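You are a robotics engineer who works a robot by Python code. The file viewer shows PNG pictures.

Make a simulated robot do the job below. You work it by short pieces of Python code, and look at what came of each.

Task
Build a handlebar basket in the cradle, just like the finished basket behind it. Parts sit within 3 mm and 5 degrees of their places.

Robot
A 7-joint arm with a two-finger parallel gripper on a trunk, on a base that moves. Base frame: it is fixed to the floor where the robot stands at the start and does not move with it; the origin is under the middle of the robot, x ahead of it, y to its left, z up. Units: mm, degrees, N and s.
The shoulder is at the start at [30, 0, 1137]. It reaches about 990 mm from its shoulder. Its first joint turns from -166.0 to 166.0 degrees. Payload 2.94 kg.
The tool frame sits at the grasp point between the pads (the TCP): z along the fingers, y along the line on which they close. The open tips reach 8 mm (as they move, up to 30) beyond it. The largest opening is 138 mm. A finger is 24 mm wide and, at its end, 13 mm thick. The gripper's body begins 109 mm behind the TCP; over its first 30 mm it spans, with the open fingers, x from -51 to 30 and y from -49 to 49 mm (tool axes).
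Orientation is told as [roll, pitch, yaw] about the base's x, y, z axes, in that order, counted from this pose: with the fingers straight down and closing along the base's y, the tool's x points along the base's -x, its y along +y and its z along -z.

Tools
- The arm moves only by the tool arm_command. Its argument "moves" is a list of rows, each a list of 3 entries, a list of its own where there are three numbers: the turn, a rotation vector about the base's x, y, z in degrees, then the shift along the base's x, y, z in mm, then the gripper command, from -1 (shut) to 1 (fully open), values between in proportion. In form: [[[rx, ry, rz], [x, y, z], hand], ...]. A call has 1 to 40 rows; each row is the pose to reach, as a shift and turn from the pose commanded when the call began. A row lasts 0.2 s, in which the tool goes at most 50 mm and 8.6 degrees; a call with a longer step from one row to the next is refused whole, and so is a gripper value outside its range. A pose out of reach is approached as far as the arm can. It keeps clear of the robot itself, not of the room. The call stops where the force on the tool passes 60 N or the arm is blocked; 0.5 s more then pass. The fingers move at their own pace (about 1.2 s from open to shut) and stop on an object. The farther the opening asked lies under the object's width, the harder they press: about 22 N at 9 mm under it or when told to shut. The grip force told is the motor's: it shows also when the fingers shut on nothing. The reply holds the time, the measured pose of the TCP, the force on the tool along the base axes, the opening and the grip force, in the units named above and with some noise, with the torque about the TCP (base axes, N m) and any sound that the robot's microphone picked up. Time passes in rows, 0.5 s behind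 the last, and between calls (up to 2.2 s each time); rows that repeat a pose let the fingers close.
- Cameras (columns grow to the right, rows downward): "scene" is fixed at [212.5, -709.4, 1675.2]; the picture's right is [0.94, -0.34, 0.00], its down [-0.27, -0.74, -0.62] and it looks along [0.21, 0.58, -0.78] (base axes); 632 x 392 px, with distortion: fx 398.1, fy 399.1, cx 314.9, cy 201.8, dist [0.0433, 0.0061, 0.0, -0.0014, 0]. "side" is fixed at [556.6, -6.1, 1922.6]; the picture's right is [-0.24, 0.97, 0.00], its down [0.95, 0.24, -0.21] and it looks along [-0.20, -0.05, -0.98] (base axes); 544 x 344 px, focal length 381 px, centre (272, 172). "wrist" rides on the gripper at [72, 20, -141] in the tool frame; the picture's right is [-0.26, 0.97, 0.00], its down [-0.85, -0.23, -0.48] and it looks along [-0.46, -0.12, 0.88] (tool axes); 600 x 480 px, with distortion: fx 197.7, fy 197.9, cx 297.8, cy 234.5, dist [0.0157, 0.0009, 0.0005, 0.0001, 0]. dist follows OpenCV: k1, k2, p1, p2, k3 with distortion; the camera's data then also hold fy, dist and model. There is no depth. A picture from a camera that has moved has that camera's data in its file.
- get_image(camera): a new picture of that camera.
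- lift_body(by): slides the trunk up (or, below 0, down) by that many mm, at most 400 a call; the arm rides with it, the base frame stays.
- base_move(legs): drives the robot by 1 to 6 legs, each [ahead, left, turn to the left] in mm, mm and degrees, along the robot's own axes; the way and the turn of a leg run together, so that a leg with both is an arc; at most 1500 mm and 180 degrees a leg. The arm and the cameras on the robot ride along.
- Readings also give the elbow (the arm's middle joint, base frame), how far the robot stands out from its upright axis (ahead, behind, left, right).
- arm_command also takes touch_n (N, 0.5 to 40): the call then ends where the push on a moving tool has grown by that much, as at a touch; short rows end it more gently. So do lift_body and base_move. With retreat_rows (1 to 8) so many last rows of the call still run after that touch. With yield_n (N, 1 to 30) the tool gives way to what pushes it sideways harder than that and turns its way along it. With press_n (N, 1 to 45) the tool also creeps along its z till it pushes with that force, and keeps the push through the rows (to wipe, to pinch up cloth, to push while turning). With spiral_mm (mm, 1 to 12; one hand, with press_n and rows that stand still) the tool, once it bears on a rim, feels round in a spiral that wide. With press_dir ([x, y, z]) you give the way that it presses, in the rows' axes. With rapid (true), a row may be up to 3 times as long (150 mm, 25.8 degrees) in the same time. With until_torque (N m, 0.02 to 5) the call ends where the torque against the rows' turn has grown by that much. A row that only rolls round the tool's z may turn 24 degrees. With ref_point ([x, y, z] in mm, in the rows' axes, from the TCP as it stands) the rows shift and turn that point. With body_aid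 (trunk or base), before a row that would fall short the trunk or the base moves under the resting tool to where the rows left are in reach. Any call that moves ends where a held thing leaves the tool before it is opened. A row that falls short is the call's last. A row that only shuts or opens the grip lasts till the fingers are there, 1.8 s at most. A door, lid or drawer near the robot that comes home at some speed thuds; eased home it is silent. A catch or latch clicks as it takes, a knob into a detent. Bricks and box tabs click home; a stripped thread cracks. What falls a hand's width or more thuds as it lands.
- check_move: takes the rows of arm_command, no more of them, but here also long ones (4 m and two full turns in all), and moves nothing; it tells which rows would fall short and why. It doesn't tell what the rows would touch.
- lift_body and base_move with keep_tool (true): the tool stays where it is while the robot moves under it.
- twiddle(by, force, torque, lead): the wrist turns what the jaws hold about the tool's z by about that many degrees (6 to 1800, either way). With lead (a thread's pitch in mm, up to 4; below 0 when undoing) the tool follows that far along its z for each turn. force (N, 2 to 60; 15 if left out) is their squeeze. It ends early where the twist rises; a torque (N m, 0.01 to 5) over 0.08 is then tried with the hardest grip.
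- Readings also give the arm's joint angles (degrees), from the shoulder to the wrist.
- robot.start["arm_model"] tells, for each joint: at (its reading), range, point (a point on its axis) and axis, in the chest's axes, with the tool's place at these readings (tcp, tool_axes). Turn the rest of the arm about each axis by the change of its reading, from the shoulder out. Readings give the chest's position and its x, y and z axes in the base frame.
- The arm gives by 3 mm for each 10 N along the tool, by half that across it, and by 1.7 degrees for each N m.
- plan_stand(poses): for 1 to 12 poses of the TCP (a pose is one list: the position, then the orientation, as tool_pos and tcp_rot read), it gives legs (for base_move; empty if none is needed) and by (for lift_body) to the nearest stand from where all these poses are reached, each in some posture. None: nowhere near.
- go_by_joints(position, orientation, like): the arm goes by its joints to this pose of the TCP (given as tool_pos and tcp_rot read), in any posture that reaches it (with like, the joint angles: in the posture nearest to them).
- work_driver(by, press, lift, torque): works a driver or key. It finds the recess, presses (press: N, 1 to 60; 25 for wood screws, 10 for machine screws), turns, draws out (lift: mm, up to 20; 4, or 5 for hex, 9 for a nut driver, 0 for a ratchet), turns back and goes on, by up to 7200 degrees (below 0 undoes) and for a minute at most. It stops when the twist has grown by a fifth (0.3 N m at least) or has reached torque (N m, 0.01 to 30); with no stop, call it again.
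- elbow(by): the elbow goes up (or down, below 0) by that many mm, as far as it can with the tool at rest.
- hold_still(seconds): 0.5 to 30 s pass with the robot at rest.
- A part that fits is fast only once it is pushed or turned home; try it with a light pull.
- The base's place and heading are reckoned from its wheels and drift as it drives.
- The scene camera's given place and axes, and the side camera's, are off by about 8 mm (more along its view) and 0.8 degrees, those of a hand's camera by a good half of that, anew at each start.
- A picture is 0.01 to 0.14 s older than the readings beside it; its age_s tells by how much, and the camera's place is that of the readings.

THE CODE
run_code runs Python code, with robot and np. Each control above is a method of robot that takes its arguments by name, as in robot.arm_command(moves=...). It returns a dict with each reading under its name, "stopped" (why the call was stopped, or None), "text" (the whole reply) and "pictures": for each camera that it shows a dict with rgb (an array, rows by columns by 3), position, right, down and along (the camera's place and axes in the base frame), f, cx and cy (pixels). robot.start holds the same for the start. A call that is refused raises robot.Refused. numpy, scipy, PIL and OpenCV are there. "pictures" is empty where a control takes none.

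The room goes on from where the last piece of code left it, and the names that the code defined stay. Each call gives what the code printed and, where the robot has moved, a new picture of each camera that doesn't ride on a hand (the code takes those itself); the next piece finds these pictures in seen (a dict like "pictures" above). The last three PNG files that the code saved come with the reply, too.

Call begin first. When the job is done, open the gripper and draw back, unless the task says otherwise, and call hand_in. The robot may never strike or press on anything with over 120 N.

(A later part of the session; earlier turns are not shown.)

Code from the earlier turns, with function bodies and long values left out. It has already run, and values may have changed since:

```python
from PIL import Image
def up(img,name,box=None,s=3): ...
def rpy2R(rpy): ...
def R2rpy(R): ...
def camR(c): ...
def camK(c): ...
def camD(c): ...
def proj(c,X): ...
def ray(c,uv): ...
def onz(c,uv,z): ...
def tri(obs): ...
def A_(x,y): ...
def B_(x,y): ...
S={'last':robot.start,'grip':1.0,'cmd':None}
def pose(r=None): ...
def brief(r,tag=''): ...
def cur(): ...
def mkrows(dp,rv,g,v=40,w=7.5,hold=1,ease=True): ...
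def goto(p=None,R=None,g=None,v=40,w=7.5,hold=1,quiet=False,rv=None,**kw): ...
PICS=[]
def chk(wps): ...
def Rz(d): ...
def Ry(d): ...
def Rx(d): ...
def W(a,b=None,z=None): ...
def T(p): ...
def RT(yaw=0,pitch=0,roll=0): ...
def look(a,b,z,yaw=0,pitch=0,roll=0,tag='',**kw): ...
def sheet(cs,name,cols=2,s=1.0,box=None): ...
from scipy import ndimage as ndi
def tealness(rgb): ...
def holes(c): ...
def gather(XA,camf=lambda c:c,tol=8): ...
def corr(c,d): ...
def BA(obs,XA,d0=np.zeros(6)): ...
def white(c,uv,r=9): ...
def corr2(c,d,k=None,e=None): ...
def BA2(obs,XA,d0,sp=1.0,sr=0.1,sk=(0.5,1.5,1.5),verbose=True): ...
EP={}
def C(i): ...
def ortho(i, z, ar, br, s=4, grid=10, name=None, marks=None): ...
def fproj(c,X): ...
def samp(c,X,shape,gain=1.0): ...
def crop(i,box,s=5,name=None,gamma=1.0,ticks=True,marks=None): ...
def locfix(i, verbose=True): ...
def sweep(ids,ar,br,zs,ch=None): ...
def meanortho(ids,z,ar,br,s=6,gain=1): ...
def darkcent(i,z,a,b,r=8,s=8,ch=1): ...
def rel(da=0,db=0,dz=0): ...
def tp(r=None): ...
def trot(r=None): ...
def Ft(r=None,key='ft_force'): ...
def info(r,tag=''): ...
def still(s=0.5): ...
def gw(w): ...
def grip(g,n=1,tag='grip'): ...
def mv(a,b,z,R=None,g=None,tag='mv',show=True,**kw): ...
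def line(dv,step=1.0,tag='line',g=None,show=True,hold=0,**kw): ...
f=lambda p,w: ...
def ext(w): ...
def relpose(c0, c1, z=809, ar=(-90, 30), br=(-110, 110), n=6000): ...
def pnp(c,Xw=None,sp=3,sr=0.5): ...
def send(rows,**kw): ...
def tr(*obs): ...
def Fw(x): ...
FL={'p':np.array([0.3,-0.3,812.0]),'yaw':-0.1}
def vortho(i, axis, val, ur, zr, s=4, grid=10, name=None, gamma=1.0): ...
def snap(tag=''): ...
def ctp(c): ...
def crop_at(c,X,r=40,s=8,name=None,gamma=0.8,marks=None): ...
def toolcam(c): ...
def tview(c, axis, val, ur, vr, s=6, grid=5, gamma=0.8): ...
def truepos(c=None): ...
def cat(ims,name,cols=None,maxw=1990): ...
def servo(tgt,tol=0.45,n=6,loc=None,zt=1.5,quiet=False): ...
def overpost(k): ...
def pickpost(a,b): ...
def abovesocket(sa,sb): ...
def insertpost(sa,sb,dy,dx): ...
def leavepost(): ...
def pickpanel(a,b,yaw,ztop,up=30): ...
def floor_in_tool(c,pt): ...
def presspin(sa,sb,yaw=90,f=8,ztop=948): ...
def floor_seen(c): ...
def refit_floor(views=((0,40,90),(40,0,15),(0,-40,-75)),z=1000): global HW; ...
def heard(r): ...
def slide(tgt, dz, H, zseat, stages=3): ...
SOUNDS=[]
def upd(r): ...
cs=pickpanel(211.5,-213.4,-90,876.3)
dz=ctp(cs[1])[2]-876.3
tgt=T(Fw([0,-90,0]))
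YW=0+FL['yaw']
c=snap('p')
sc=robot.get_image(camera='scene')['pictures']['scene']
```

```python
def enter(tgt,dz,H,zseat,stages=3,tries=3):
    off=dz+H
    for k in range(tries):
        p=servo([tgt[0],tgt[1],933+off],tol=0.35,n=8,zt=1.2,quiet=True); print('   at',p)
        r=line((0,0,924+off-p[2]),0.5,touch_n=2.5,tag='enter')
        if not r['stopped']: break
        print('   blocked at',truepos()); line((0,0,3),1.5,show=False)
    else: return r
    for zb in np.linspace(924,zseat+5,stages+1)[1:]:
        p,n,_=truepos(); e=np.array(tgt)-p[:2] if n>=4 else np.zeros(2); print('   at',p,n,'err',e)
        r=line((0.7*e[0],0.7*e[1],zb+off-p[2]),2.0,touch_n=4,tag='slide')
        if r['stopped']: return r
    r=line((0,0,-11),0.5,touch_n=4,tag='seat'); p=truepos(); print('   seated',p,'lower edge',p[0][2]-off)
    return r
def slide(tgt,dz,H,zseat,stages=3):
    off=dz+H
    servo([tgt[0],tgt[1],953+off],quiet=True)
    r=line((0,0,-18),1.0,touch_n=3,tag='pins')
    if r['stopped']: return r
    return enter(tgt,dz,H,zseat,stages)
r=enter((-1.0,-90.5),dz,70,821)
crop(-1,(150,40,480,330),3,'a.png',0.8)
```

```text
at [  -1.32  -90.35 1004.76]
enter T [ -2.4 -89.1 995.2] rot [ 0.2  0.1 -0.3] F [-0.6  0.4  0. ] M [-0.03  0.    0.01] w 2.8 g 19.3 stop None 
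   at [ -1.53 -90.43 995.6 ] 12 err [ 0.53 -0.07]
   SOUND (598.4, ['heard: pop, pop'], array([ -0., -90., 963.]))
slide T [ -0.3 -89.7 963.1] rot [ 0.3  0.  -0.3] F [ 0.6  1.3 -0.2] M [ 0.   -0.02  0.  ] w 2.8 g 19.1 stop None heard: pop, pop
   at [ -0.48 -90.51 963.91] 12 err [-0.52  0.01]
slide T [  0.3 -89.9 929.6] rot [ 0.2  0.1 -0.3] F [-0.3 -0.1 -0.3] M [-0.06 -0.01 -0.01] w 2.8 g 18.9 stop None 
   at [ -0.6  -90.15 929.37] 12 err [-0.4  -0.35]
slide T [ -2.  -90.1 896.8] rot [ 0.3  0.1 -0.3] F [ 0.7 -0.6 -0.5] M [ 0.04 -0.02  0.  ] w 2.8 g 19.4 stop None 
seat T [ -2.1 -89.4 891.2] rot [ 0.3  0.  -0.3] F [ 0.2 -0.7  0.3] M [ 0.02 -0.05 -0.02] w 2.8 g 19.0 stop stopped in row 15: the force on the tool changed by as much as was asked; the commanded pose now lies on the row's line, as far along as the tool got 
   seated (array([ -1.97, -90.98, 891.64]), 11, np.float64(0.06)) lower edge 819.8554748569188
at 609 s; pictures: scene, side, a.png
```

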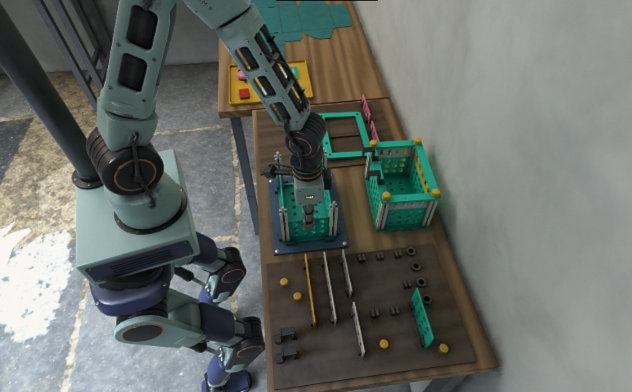

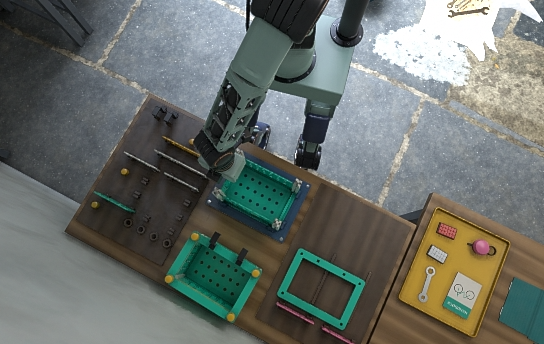

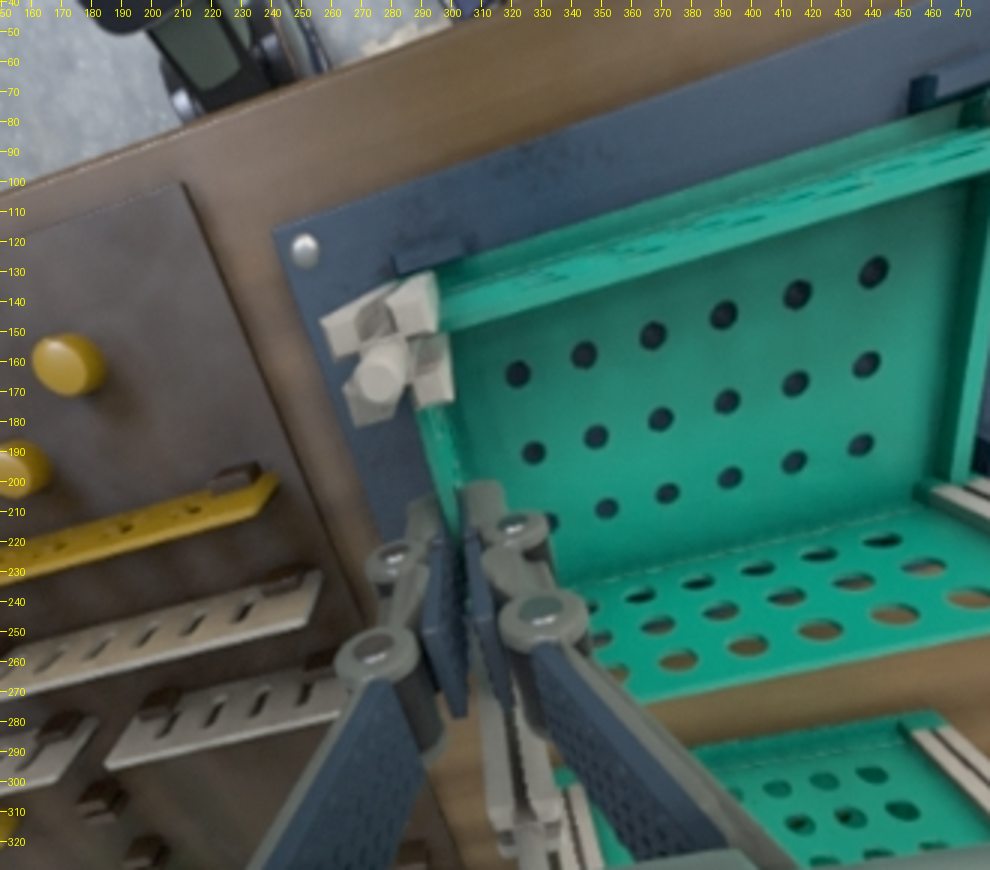

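```python
def release(w=22,up=60):
    grip(gw(w),2); line((0,0,up),10,touch_n=5,show=False); t=tp(); mv(t[0],t[1],1030,show=False)
release()
mv(100,-250,1030,RT(-90),show=False); mv(211.5,-349,1000,RT(-90),show=False); mv(211.5,-349,930,RT(-90),v=20)
c=snap('panel4'); print(c['id'],ctp(c),S['last']['joint angles'])
cat([ortho(c['id'],876.3,(197,227),(-415,-280),12,5)],'a.png',1)
```

```text
grip T [ -2.1 -89.4 891.2] rot [ 0.3  0.  -0.3] F [-0.5  0.   0.1] M [-0.01  0.03  0.02] w 21.6 g 0.1 stop None 
mv T [ 211.2 -349.   929.6] rot [ -0.1   0.2 -90.1] F [ 0.2 -0.7  0.8] M [ 0.01  0.   -0.01] w 21.6 g 0.1 stop None 
179 [ 211.22 -349.22  929.71] [13.7, 57.1, -45.3, 71.3, 40.3, 67.4, 41.8]
at 621 s; pictures: scene, side, a.png
```

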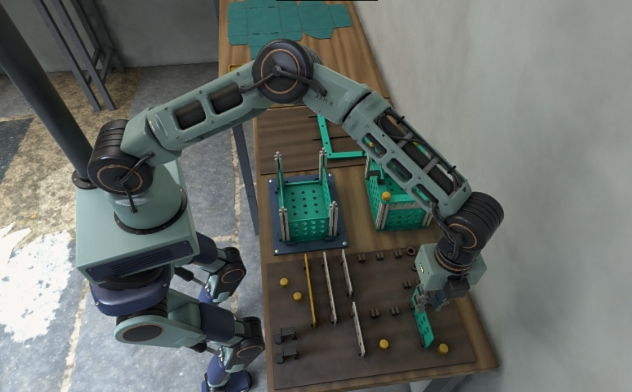

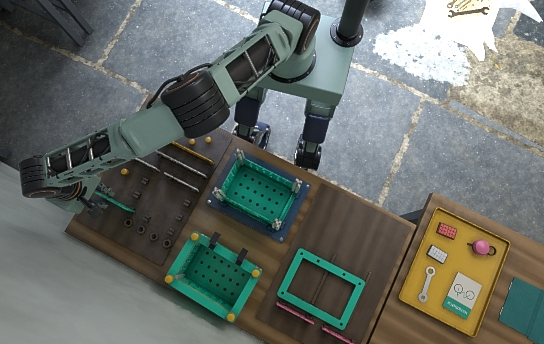

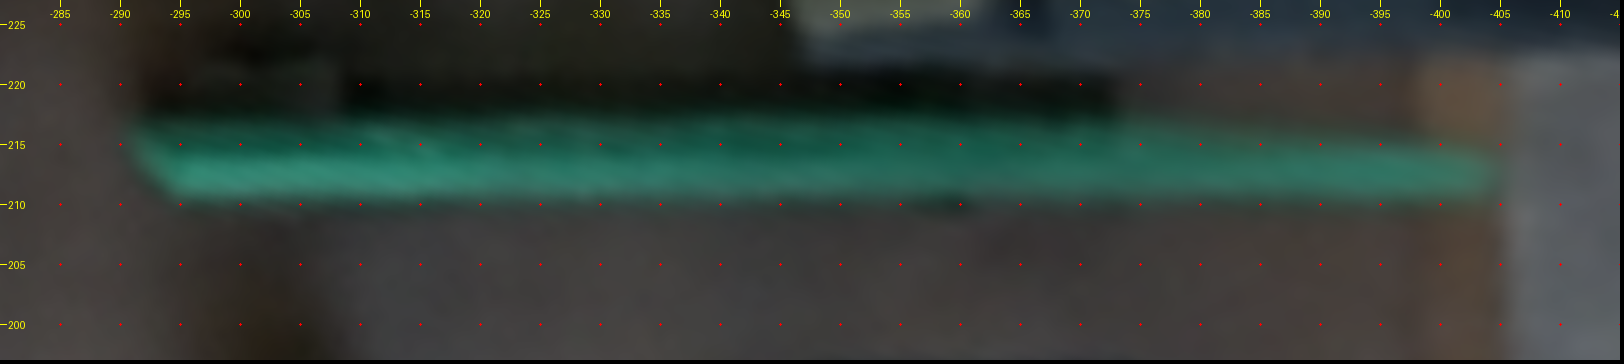

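```python
def showalign(c,cl,dz,L,side):
    ims=[tview(cl,'z',dz,(-10,10),(-L/2-10,L/2+10),10).rotate(90,expand=True),tview(c,'z',dz,(-10,10),(-L/2-10,L/2+10),10).rotate(90,expand=True)]
    if side in 'lr':
        b=90 if side=='l' else -90; ims.append(ortho(c['id'],950,(-75,75),(b-15,b+15),10,5).rotate(90,expand=True))
    else:
        a=60 if side=='f' else -60; ims.append(ortho(c['id'],950,(a-15,a+15),(-105,105),9,5))
    ims.append(crop(c,(170,40,430,300),2,None,0.8)); cat(ims,'a.png',1)
cs=pickpanel(212.0,-349.2,-90,876.3)
dz=ctp(cs[1])[2]-876.3; print(dz)
tgt=T(Fw([0,90,0])); YW=-0.4
mv(212,-349,1040,RT(-90),v=25,show=False); mv(60,-200,1040,RT(YW),v=25,w=6,show=False); mv(tgt[0],tgt[1],1040,RT(YW),v=25,show=False); mv(tgt[0],tgt[1],1025,RT(YW),v=8)
c=snap('p'); print(tgt,floor_seen(c)); print(truepos(c),EP[c['id']])
showalign(c,cs[2],dz,110,'l')
```

```text
mv T [ 210.5 -348.9  877.4] rot [ -0.1   0.1 -90.1] F [ 0.3 -0.2 -0.5] M [ 0.01 -0.01  0.04] w 21.6 g 0.2 stop None 
grip T [ 210.4 -348.8  877.4] rot [ -0.2  -0.5 -90.1] F [ 0.  -0.4  0.2] M [ 0.02 -0.05  0.  ] w 10.2 g 0.0 stop None 
grip T [ 212.2 -348.1  876.5] rot [ -0.1  -0.5 -90. ] F [ 0.2 -0.2 -0. ] M [ 0.02 -0.05  0.02] w 2.6 g 19.1 stop None 
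grip at [ 211.75 -348.72  877.34]
line T [ 211.9 -349.2  908.5] rot [  0.   -0.5 -90. ] F [-0.1 -0.5  0.1] M [ 0.03 -0.01 -0.01] w 2.6 g 19.0 stop None 
1.0388912701977233
mv T [   0.6   89.  1024.2] rot [ 0.2 -0.2 -0.2] F [-0.1  0.1 -0.3] M [ 0.02 -0.01  0.06] w 2.6 g 18.9 stop None 
[  0.21  89.45 812.  ] [ -1.01   0.46 813.21  -0.25  10.  ]
(array([   1.03,   88.96, 1023.55]), 10, np.float64(0.08)) [ 0.53 -0.48  0.04 -0.14  0.05  0.03]
at 639 s; pictures: scene, side, a.png
```

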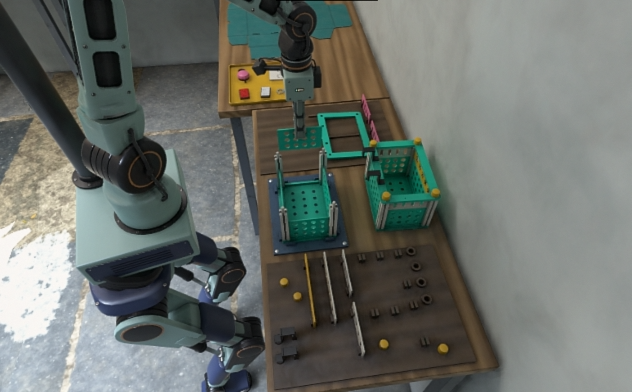

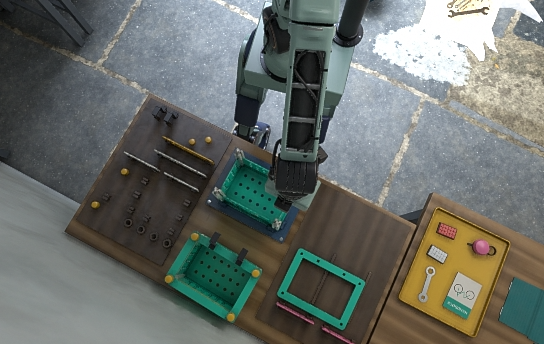

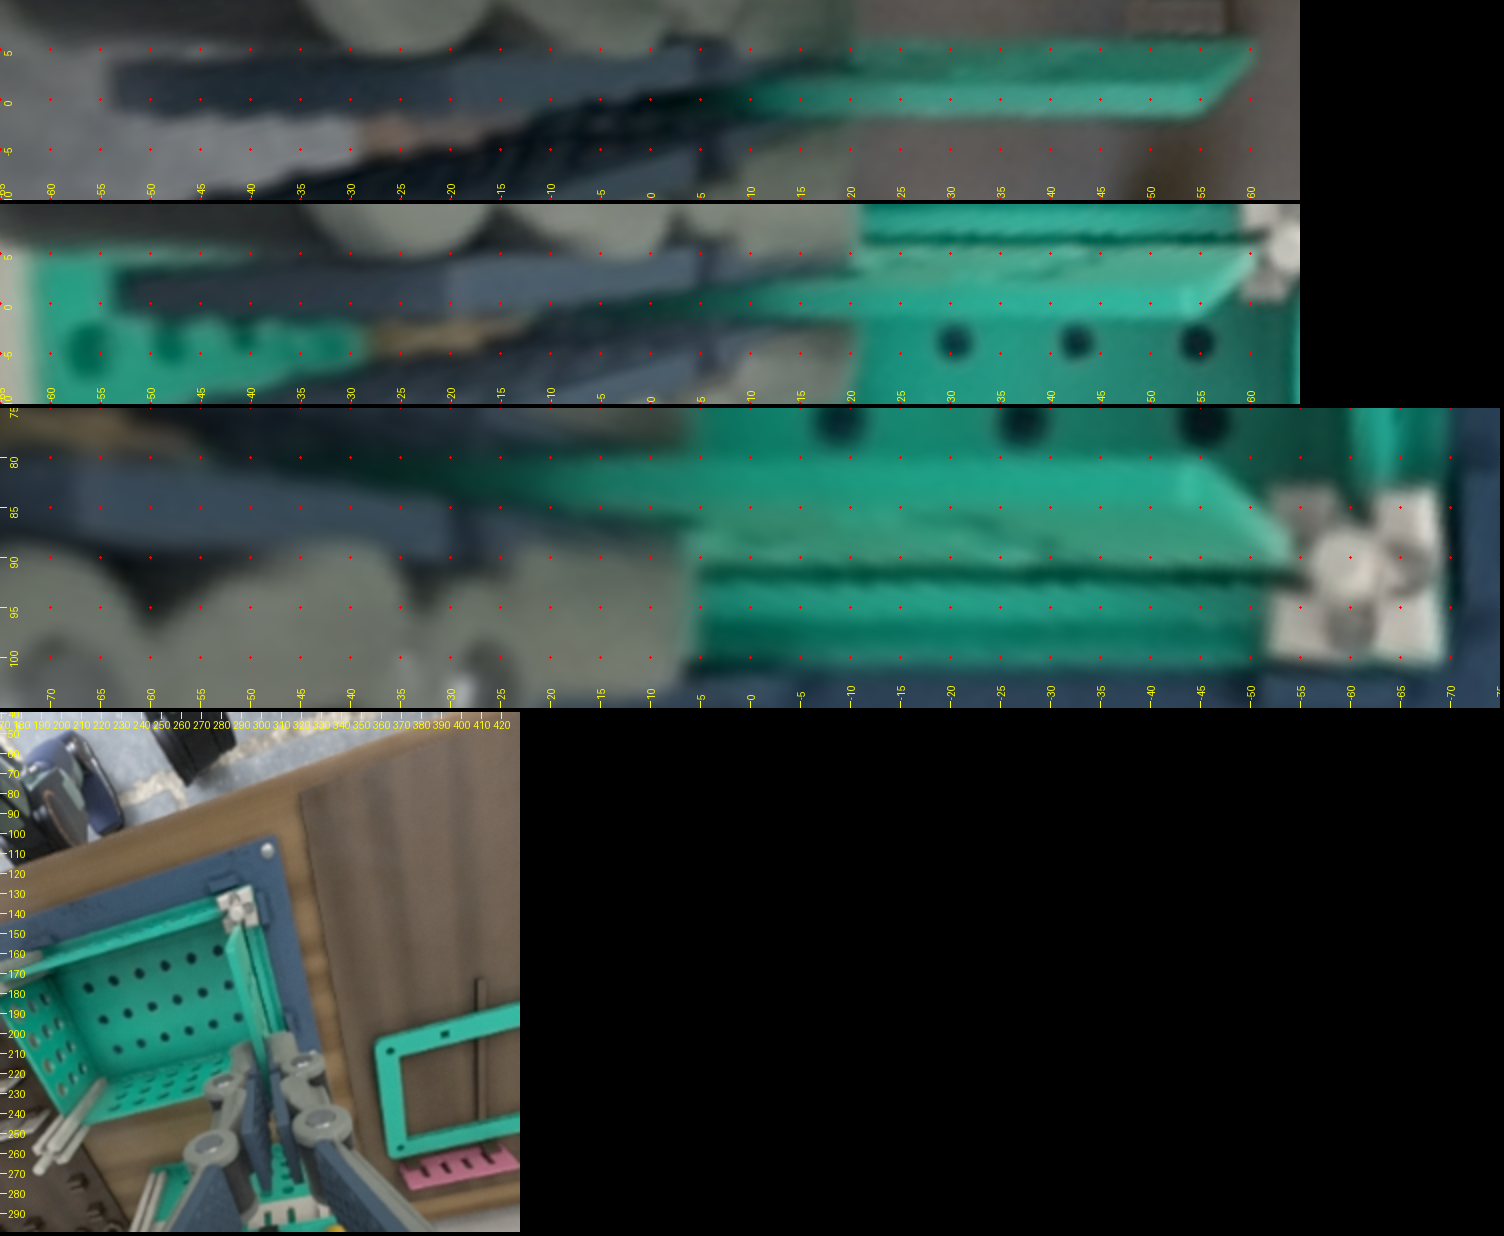

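```python
r=slide((0.45,89.8),dz,70,821)
crop(-1,(100,40,430,330),3,'a.png',0.8)
```

```text
pins T [   1.4   90.1 1007.2] rot [ 0.3 -0.3 -0.2] F [ 0.1  0.3 -0.4] M [0.02 0.01 0.02] w 2.6 g 18.7 stop None 
   at [   0.27   89.9  1004.71]
enter T [   0.6   92.1 1002.9] rot [ 0.3 -0.3 -0.2] F [ 0.1 -0.1  0.7] M [ 0.01 -0.04 -0.01] w 2.6 g 19.1 stop stopped in row 10: the force on the tool changed by as much as was asked; the commanded pose now lies on the row's line, as far along as the tool got 
   blocked at (array([   0.47,   91.17, 1001.83]), 12, np.float64(0.07))
   at [   0.35   89.61 1002.87]
   SOUND (653.1, ['heard: snap'], array([  -0.,   91., 1001.]))
enter T [  -0.4   91.2 1001.4] rot [ 0.3 -0.2 -0.2] F [-0.2  0.5 -0.4] M [0.02 0.   0.  ] w 2.6 g 18.8 stop stopped in row 6: the force on the tool changed by as much as was asked; the commanded pose now lies on the row's line, as far along as the tool got heard: snap
   blocked at (array([  -0.21,   89.74, 1001.47]), 12, np.float64(0.06))
   at [   0.68   89.63 1005.02]
enter T [  -0.1   90.4 1001.6] rot [ 0.2 -0.2 -0.2] F [ 0.2 -0.6  0.5] M [0.04 0.02 0.03] w 2.6 g 18.7 stop stopped in row 8: the force on the tool changed by as much as was asked; the commanded pose now lies on the row's line, as far along as the tool got 
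   blocked at (array([  -0.19,   90.06, 1001.18]), 12, np.float64(0.06))
at 657 s; pictures: scene, side, a.png
```

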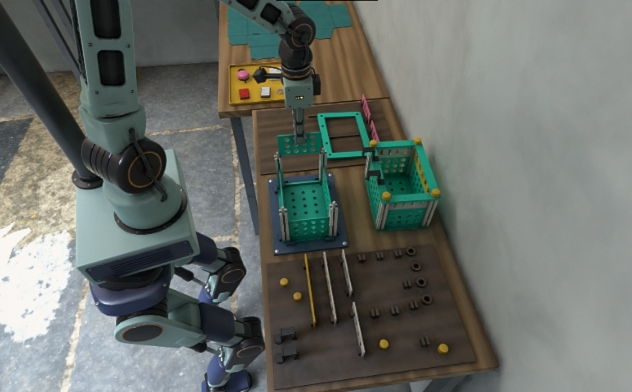

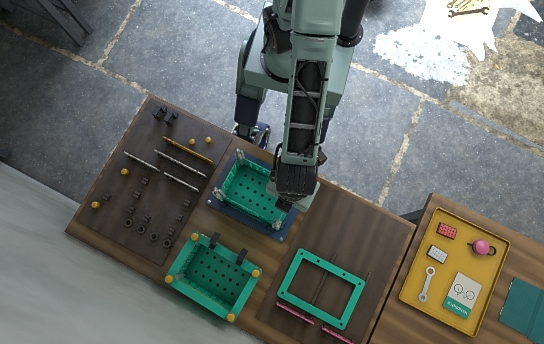

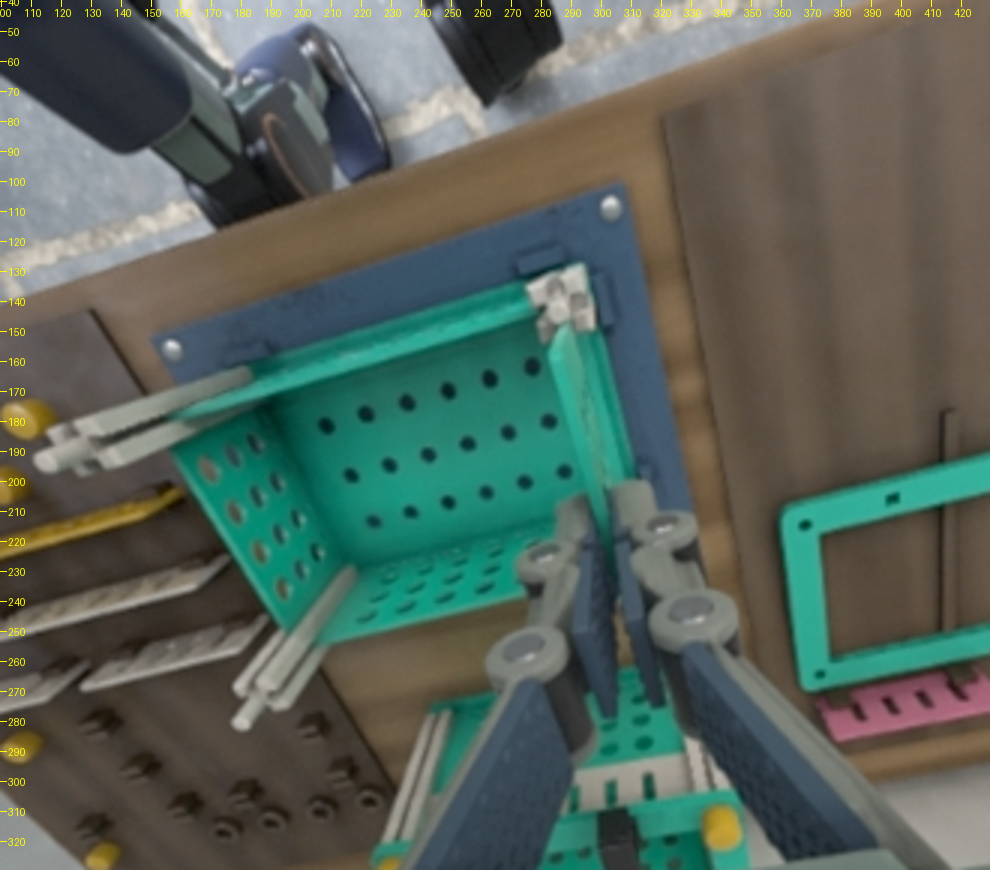

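```python
c=PICS[-1]; im=ortho(c['id'],931,(-75,-35),(75,105),16,5)
r=enter((1.0,89.6),dz,70,821)
cat([im,crop(-1,(100,40,430,330),3,None,0.8)],'a.png')
```

```text
at [   0.75   89.71 1005.18]
enter T [  2.1  90.3 994. ] rot [ 0.2 -0.2 -0.2] F [ 0.3 -1.3  0.3] M [-0.    0.05  0.03] w 2.6 g 19.0 stop None 
   at [  2.03  88.9  994.36] 13 err [-1.03  0.7 ]
   SOUND (667.7, ['heard: pop, pop'], array([  1.,  90., 962.]))
slide T [  1.   90.4 962.4] rot [ 0.2 -0.2 -0.3] F [ 0.4  0.2 -0.3] M [-0.02  0.03 -0.01] w 2.6 g 19.3 stop None heard: pop, pop
   at [  0.52  89.16 962.21] 12 err [0.48 0.44]
slide T [  1.2  89.6 930.4] rot [ 0.2 -0.3 -0.2] F [-0.6  0.3 -0.7] M [-0.03  0.02 -0.04] w 2.6 g 18.7 stop None 
   at [  0.89  89.32 930.08] 11 err [0.11 0.28]
slide T [  0.6  90.3 897.6] rot [ 0.2 -0.2 -0.3] F [-0.3 -0.1  0.1] M [-0.04  0.02  0.02] w 2.6 g 19.3 stop None 
seat T [  0.8  91.  891.7] rot [ 0.2 -0.3 -0.3] F [ 0.1 -0.4 -0.8] M [-0.08 -0.02 -0.01] w 2.6 g 18.7 stop stopped in row 11: the force on the tool changed by as much as was asked; the commanded pose now lies on the row's line, as far along as the tool got 
   seated (array([  0.02,  90.04, 891.58]), 9, np.float64(0.03)) lower edge 820.5381840765164
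at 678 s; pictures: scene, side, a.png
```

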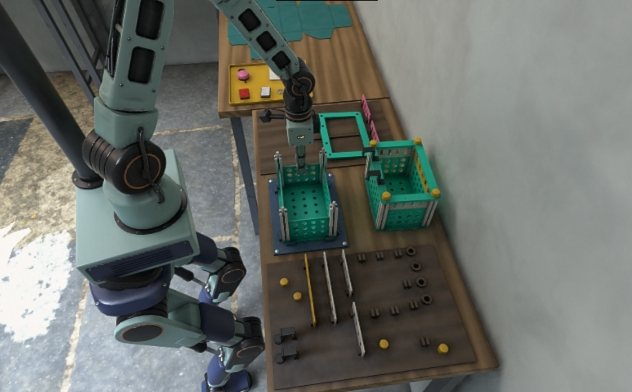

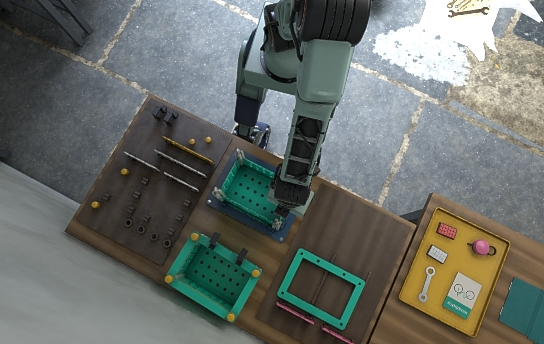

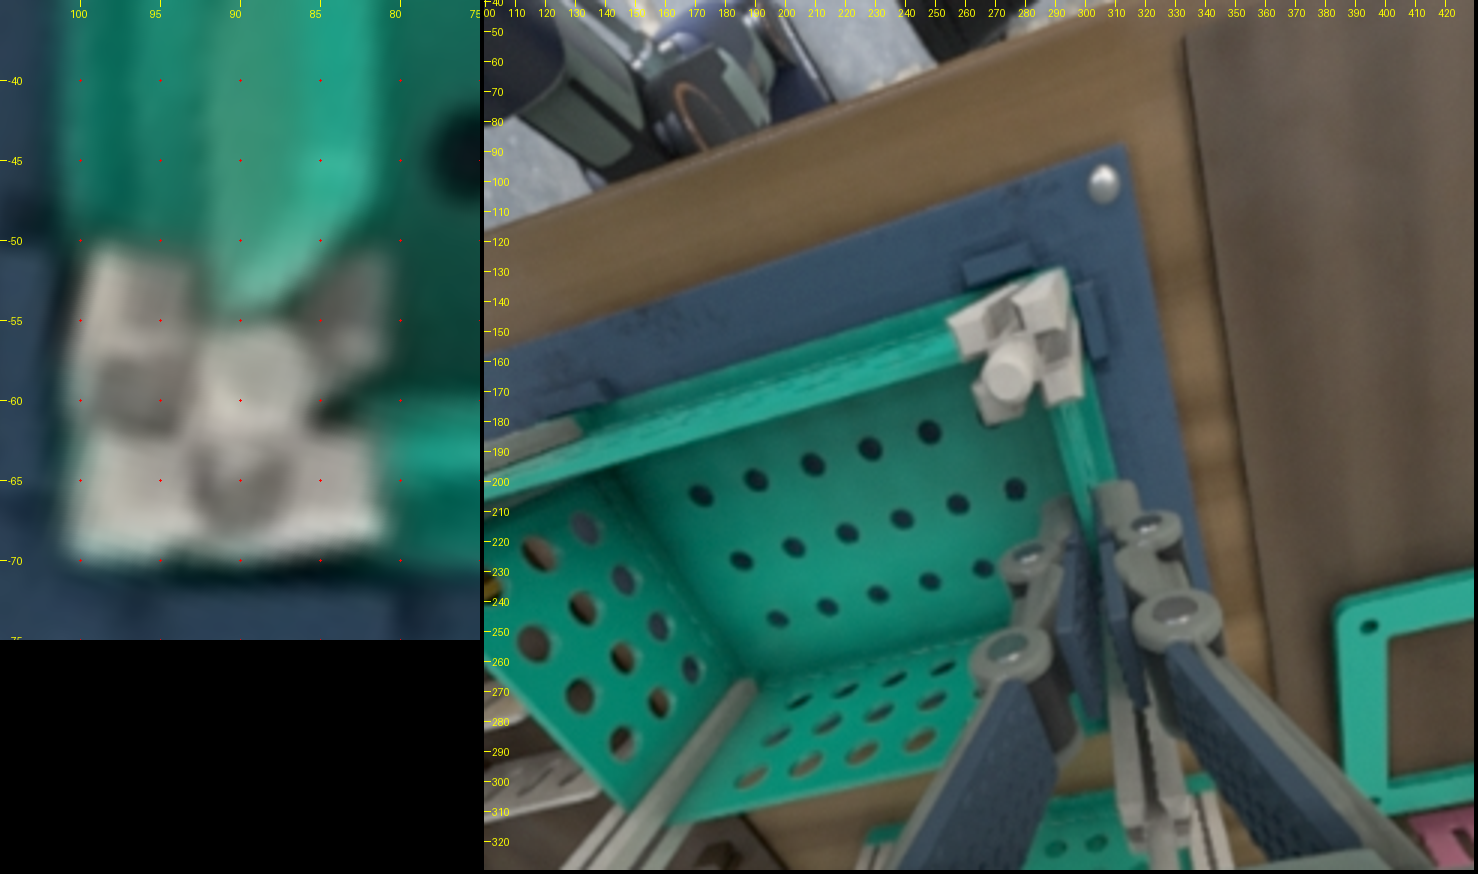

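```python
release()
def yellowblobs(c,minar=20):
    f=c['rgb'].astype(float); y=(f[...,0]+f[...,1])/2-f[...,2]; m=(y>45)&(f[...,0]>f[...,1])&(f[...,0]>1.9*f[...,2])
    lab,n=ndi.label(m); return [(ndi.center_of_mass(lab==i+1)[::-1],(lab==i+1).sum()) for i in range(n) if (lab==i+1).sum()>minar]
for nm,ar,br,idl in [('c1',(-90,-55),(-222,-187),(19,20,21,2,22)),('c2',(-60,-28),(-265,-230),(19,20,21,2,22)),('c3',(100,135),(-395,-360),(17,22,24,111)),('c4',(230,265),(-425,-390),(17,23,24))]:
    print(nm,sweep(idl,ar,br,np.arange(810,835,1.0),ch=lambda m:m[...,0]-m[...,2]))
cat([ortho(i,821,(-100,10),(-400,-180),4) for i in (19,20,21)]+[ortho(i,821,(90,270),(-440,-330),3) for i in (17,24)],'a.png')
# finished basket's far wall, and the loose yellow strip
def planeview(i,p0,u,ur,zr,s=5,gamma=0.8):
    uu=np.arange(ur[0],ur[1],1/s); zz=np.arange(zr[1],zr[0],-1/s); Z,U=np.meshgrid(zz,uu,indexing='ij')
    X=W(np.c_[p0[0]+u[0]*U.ravel(),p0[1]+u[1]*U.ravel(),Z.ravel()]); o=samp(C(i),X,Z.shape)
    return Image.fromarray((255*(o/255.)**gamma).astype(np.uint8))
u=np.array([-0.05,-1.0]); 
cat([planeview(i,(311.5,4),u,(-95,95),(860,935)) for i in (4,6,14)]+[vortho(i,0,-17,(-340,-145),(795,860),5,0,gamma=0.6) for i in (23,111)],'b.png',2)
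```

```text
grip T [  0.8  91.  891.7] rot [ 0.2 -0.3 -0.3] F [ 0.2 -0.4  0.2] M [ 0.02  0.   -0.02] w 22.2 g 0.1 stop None 
c1 (np.float64(817.0), np.float64(0.8580629120359731))
c2 (np.float64(818.0), np.float64(0.8035350816679495))
c3 (np.float64(816.0), np.float64(0.9498570782702808))
c4 (np.float64(817.0), np.float64(0.8040863380397854))
at 683 s; pictures: scene, side, a.png, b.png
```

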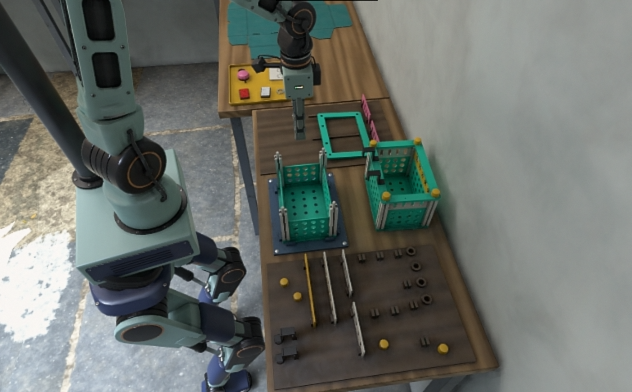

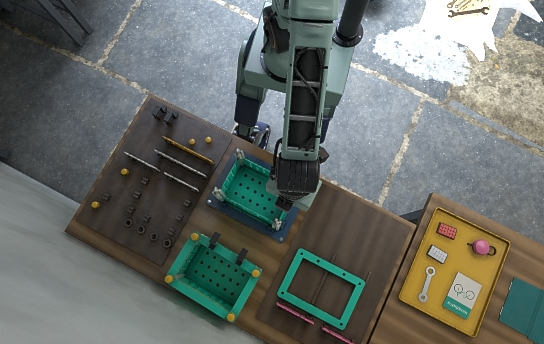

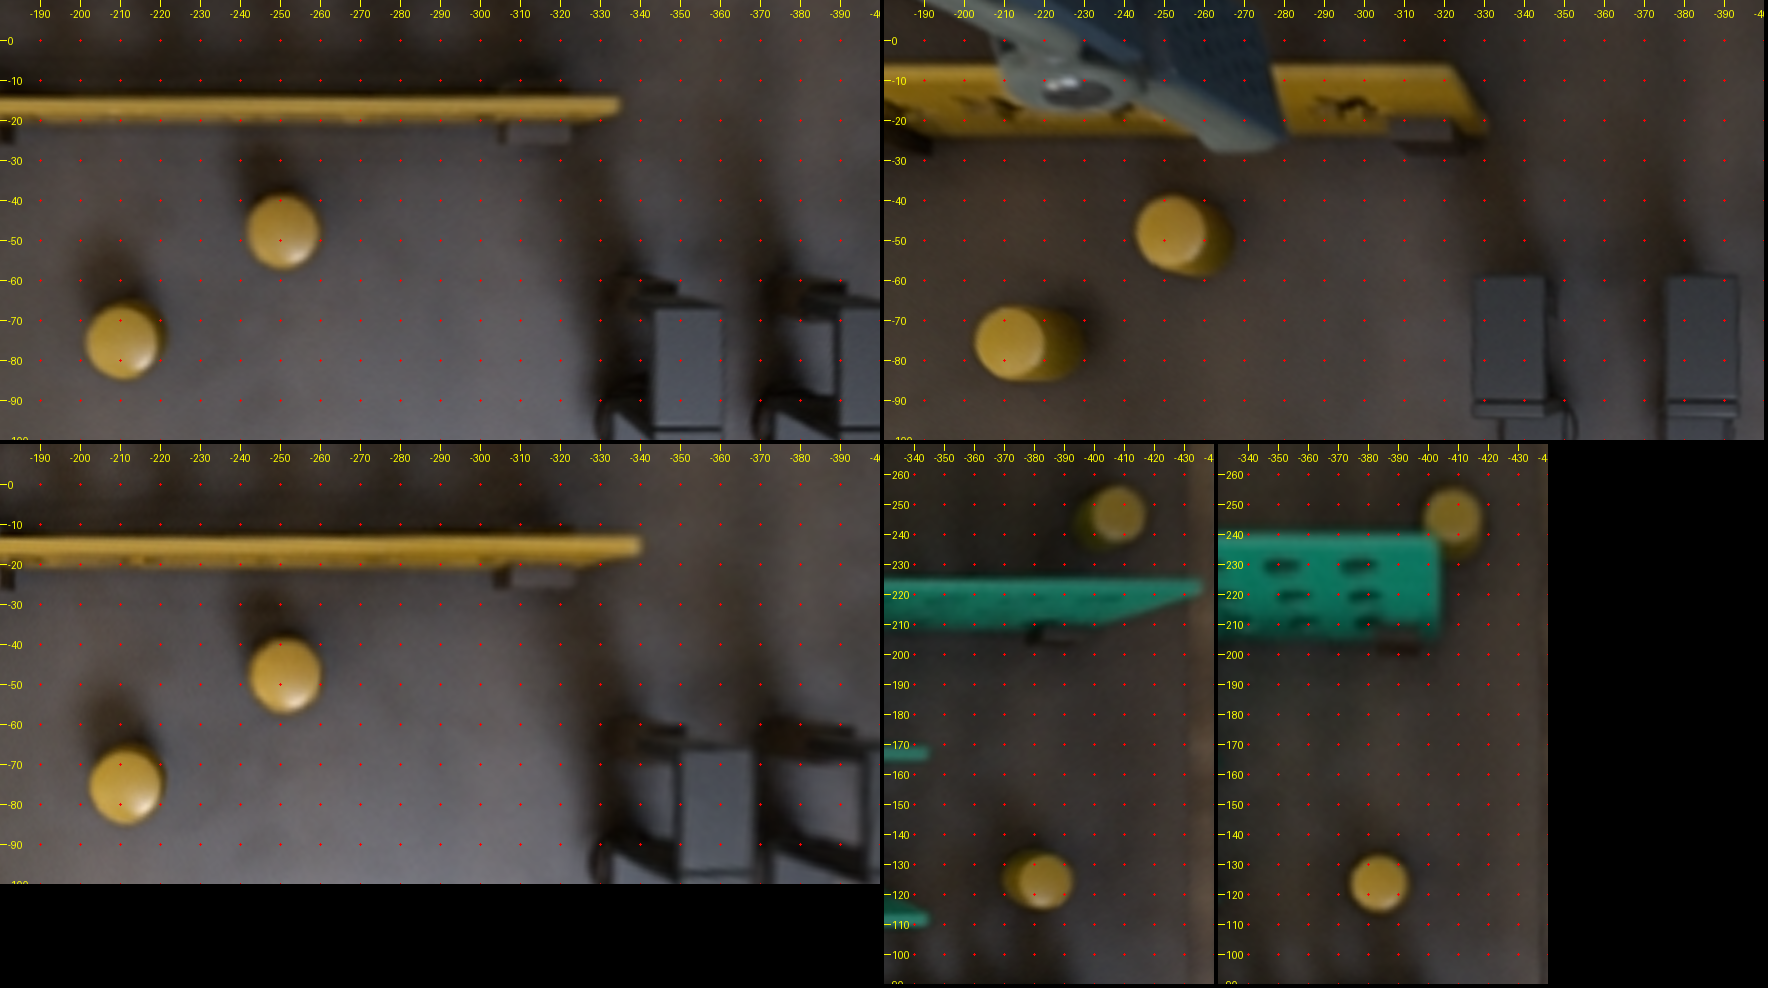

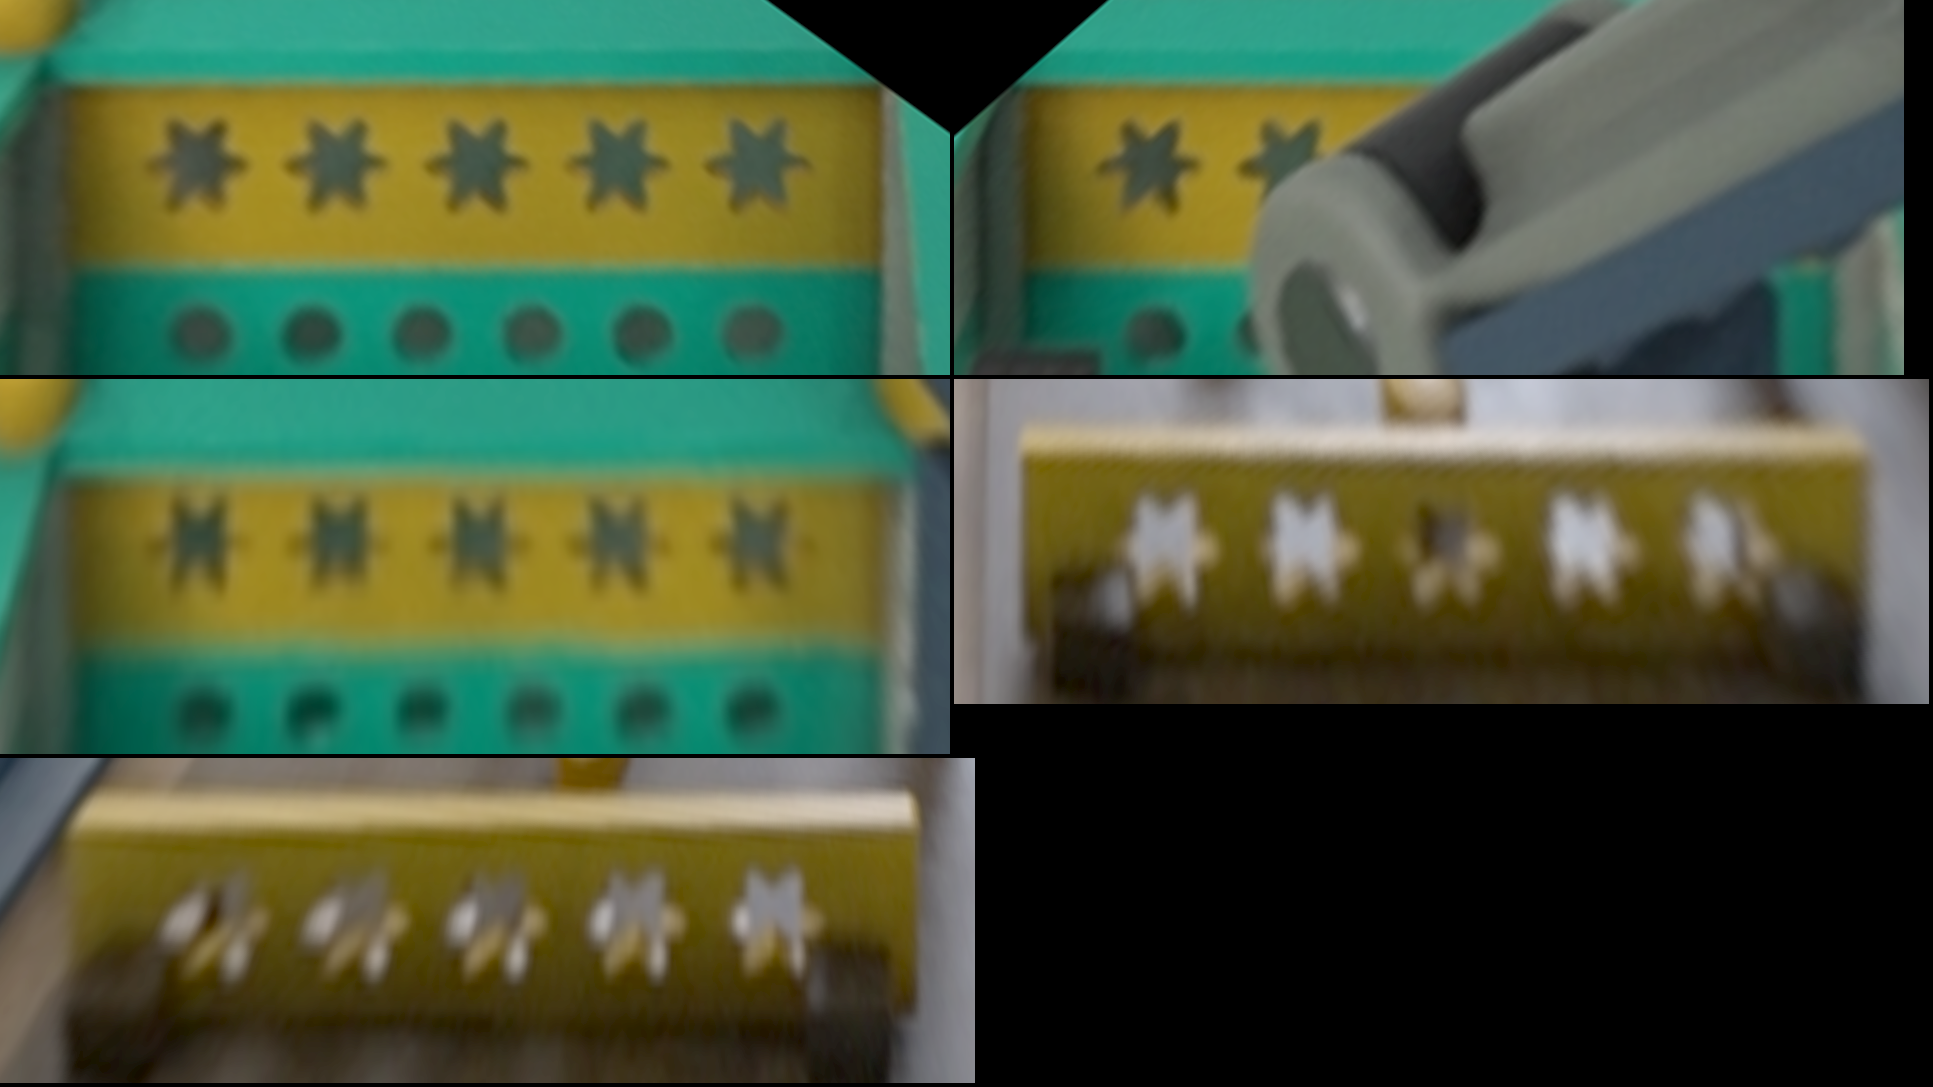

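```python
grip(gw(16))
mv(0,-100,1030,RT(45),show=False); mv(-18.3,-243.3,1030,RT(90),show=False); mv(-18.3,-243.3,900,RT(90),v=20)
c=snap('yellow'); print(c['id'],ctp(c),S['last']['joint angles'])
cat([ortho(c['id'],846.3,(-33,-3),(-340,-145),9,5),ortho(c['id'],846.3,(13,43),(-340,-145),9,5),ortho(c['id'],846.3,(60,90),(-410,-145),7,5)],'a.png',1)
```

```text
grip T [   0.4   91.7 1029.8] rot [ 0.4  0.2 -0.4] F [-0.   0.3  0.2] M [ 0.02  0.03 -0.02] w 16.0 g 0.0 stop None 
mv T [ -17.9 -242.2  898.4] rot [-0.1  0.1 90. ] F [-0.4  0.3 -0.5] M [ 0.    0.03 -0.01] w 16.0 g 0.0 stop None 
212 [ -18.4  -242.58  899.08] [10.9, 23.9, -31.1, 130.3, 23.9, 31.0, -138.2]
at 690 s; pictures: scene, side, a.png
```

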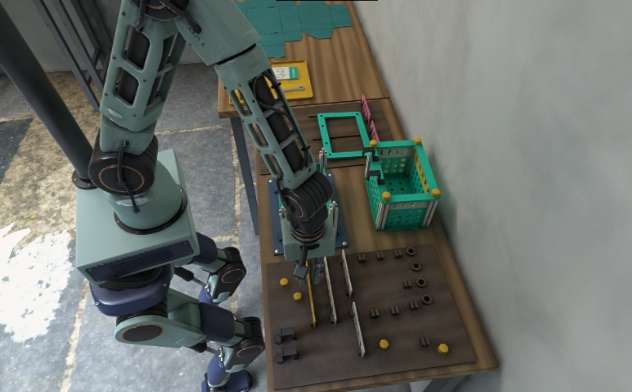

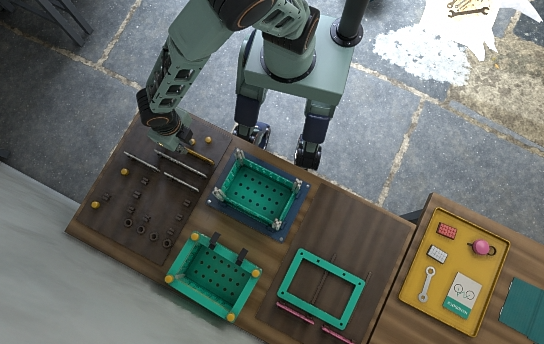

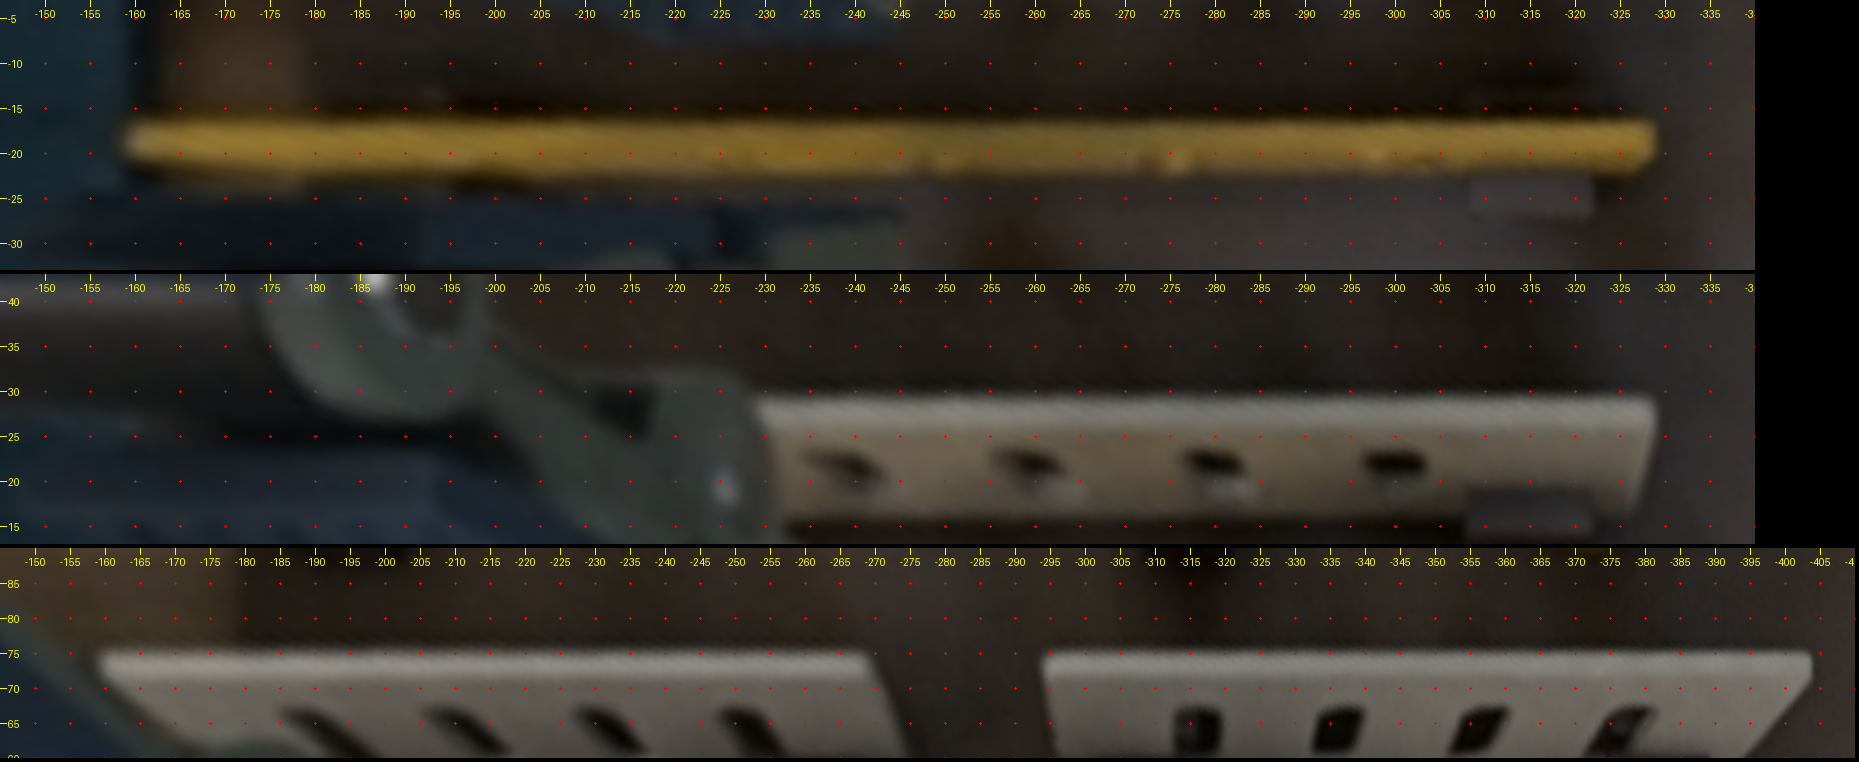

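```python
def pickpanel(a,b,yaw,ztop,up=30,dzt=2):
    zt=ztop+dzt
    mv(a,b,zt+30,RT(yaw),v=10,show=False); r=mv(a,b,zt,RT(yaw),v=6,touch_n=4); assert r['stopped'] is None
    c0=snap('pre'); grip(gw(10)); r=grip(-1,2); c1=snap('gripped'); print('grip at',ctp(c1))
    assert 1<r['width']<6
    r=line((0,0,up),2.5,touch_n=10,hold=1); assert r['stopped'] is None
    return c0,c1,snap('lifted')
cs=pickpanel(-18.1,-243.6,90,846.3,dzt=4)
dz=ctp(cs[1])[2]-846.3; print(dz)
tgt=T(Fw([60,0,0])); YW=90-0.35
mv(-18,-243.6,1015,RT(90),v=25,show=False); mv(tgt[0],tgt[1],1015,RT(YW),v=25,show=False); mv(tgt[0],tgt[1],953+40+dz,RT(YW),v=8)
c=snap('p'); print(tgt,floor_seen(c)); print(truepos(c),EP[c['id']])
showalign(c,cs[2],dz,170,'f')
```

```text
mv T [ -19.2 -243.3  851.3] rot [-0.1  0.1 90. ] F [-0.   0.1  0.6] M [ 0.03 -0.02 -0.01] w 16.0 g 0.1 stop None 
grip T [ -19.1 -243.2  851.3] rot [-0.1  0.1 90. ] F [0.2 0.2 0.2] M [ 0.   -0.01  0.03] w 10.2 g 0.2 stop None 
grip T [ -18.9 -243.3  851.3] rot [-0.2  0.1 90.1] F [ 0.4 -0.1 -0. ] M [-0.   -0.03  0.  ] w 3.0 g 19.1 stop None 
grip at [ -18.48 -243.59  850.77]
line T [ -18.3 -243.3  881.3] rot [-0.2  0.1 90.1] F [ 0.3 -0.   0.2] M [-0.04  0.03 -0.01] w 3.0 g 18.7 stop None 
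4.46789384285421
mv T [ 60.1  -1.  998.6] rot [-0.1 -0.2 89.4] F [-0.   0.2  0.1] M [-0.05  0.02  0.02] w 3.0 g 19.0 stop None 
[ 59.75  -0.86 812.  ] [ -0.01   0.2  812.55  -0.31   7.  ]
(array([ 59.09,  -1.4 , 997.28]), 7, np.float64(0.05)) [ 0.59 -1.67  0.09 -0.   -0.03  0.02]
at 704 s; pictures: scene, side, a.png
```

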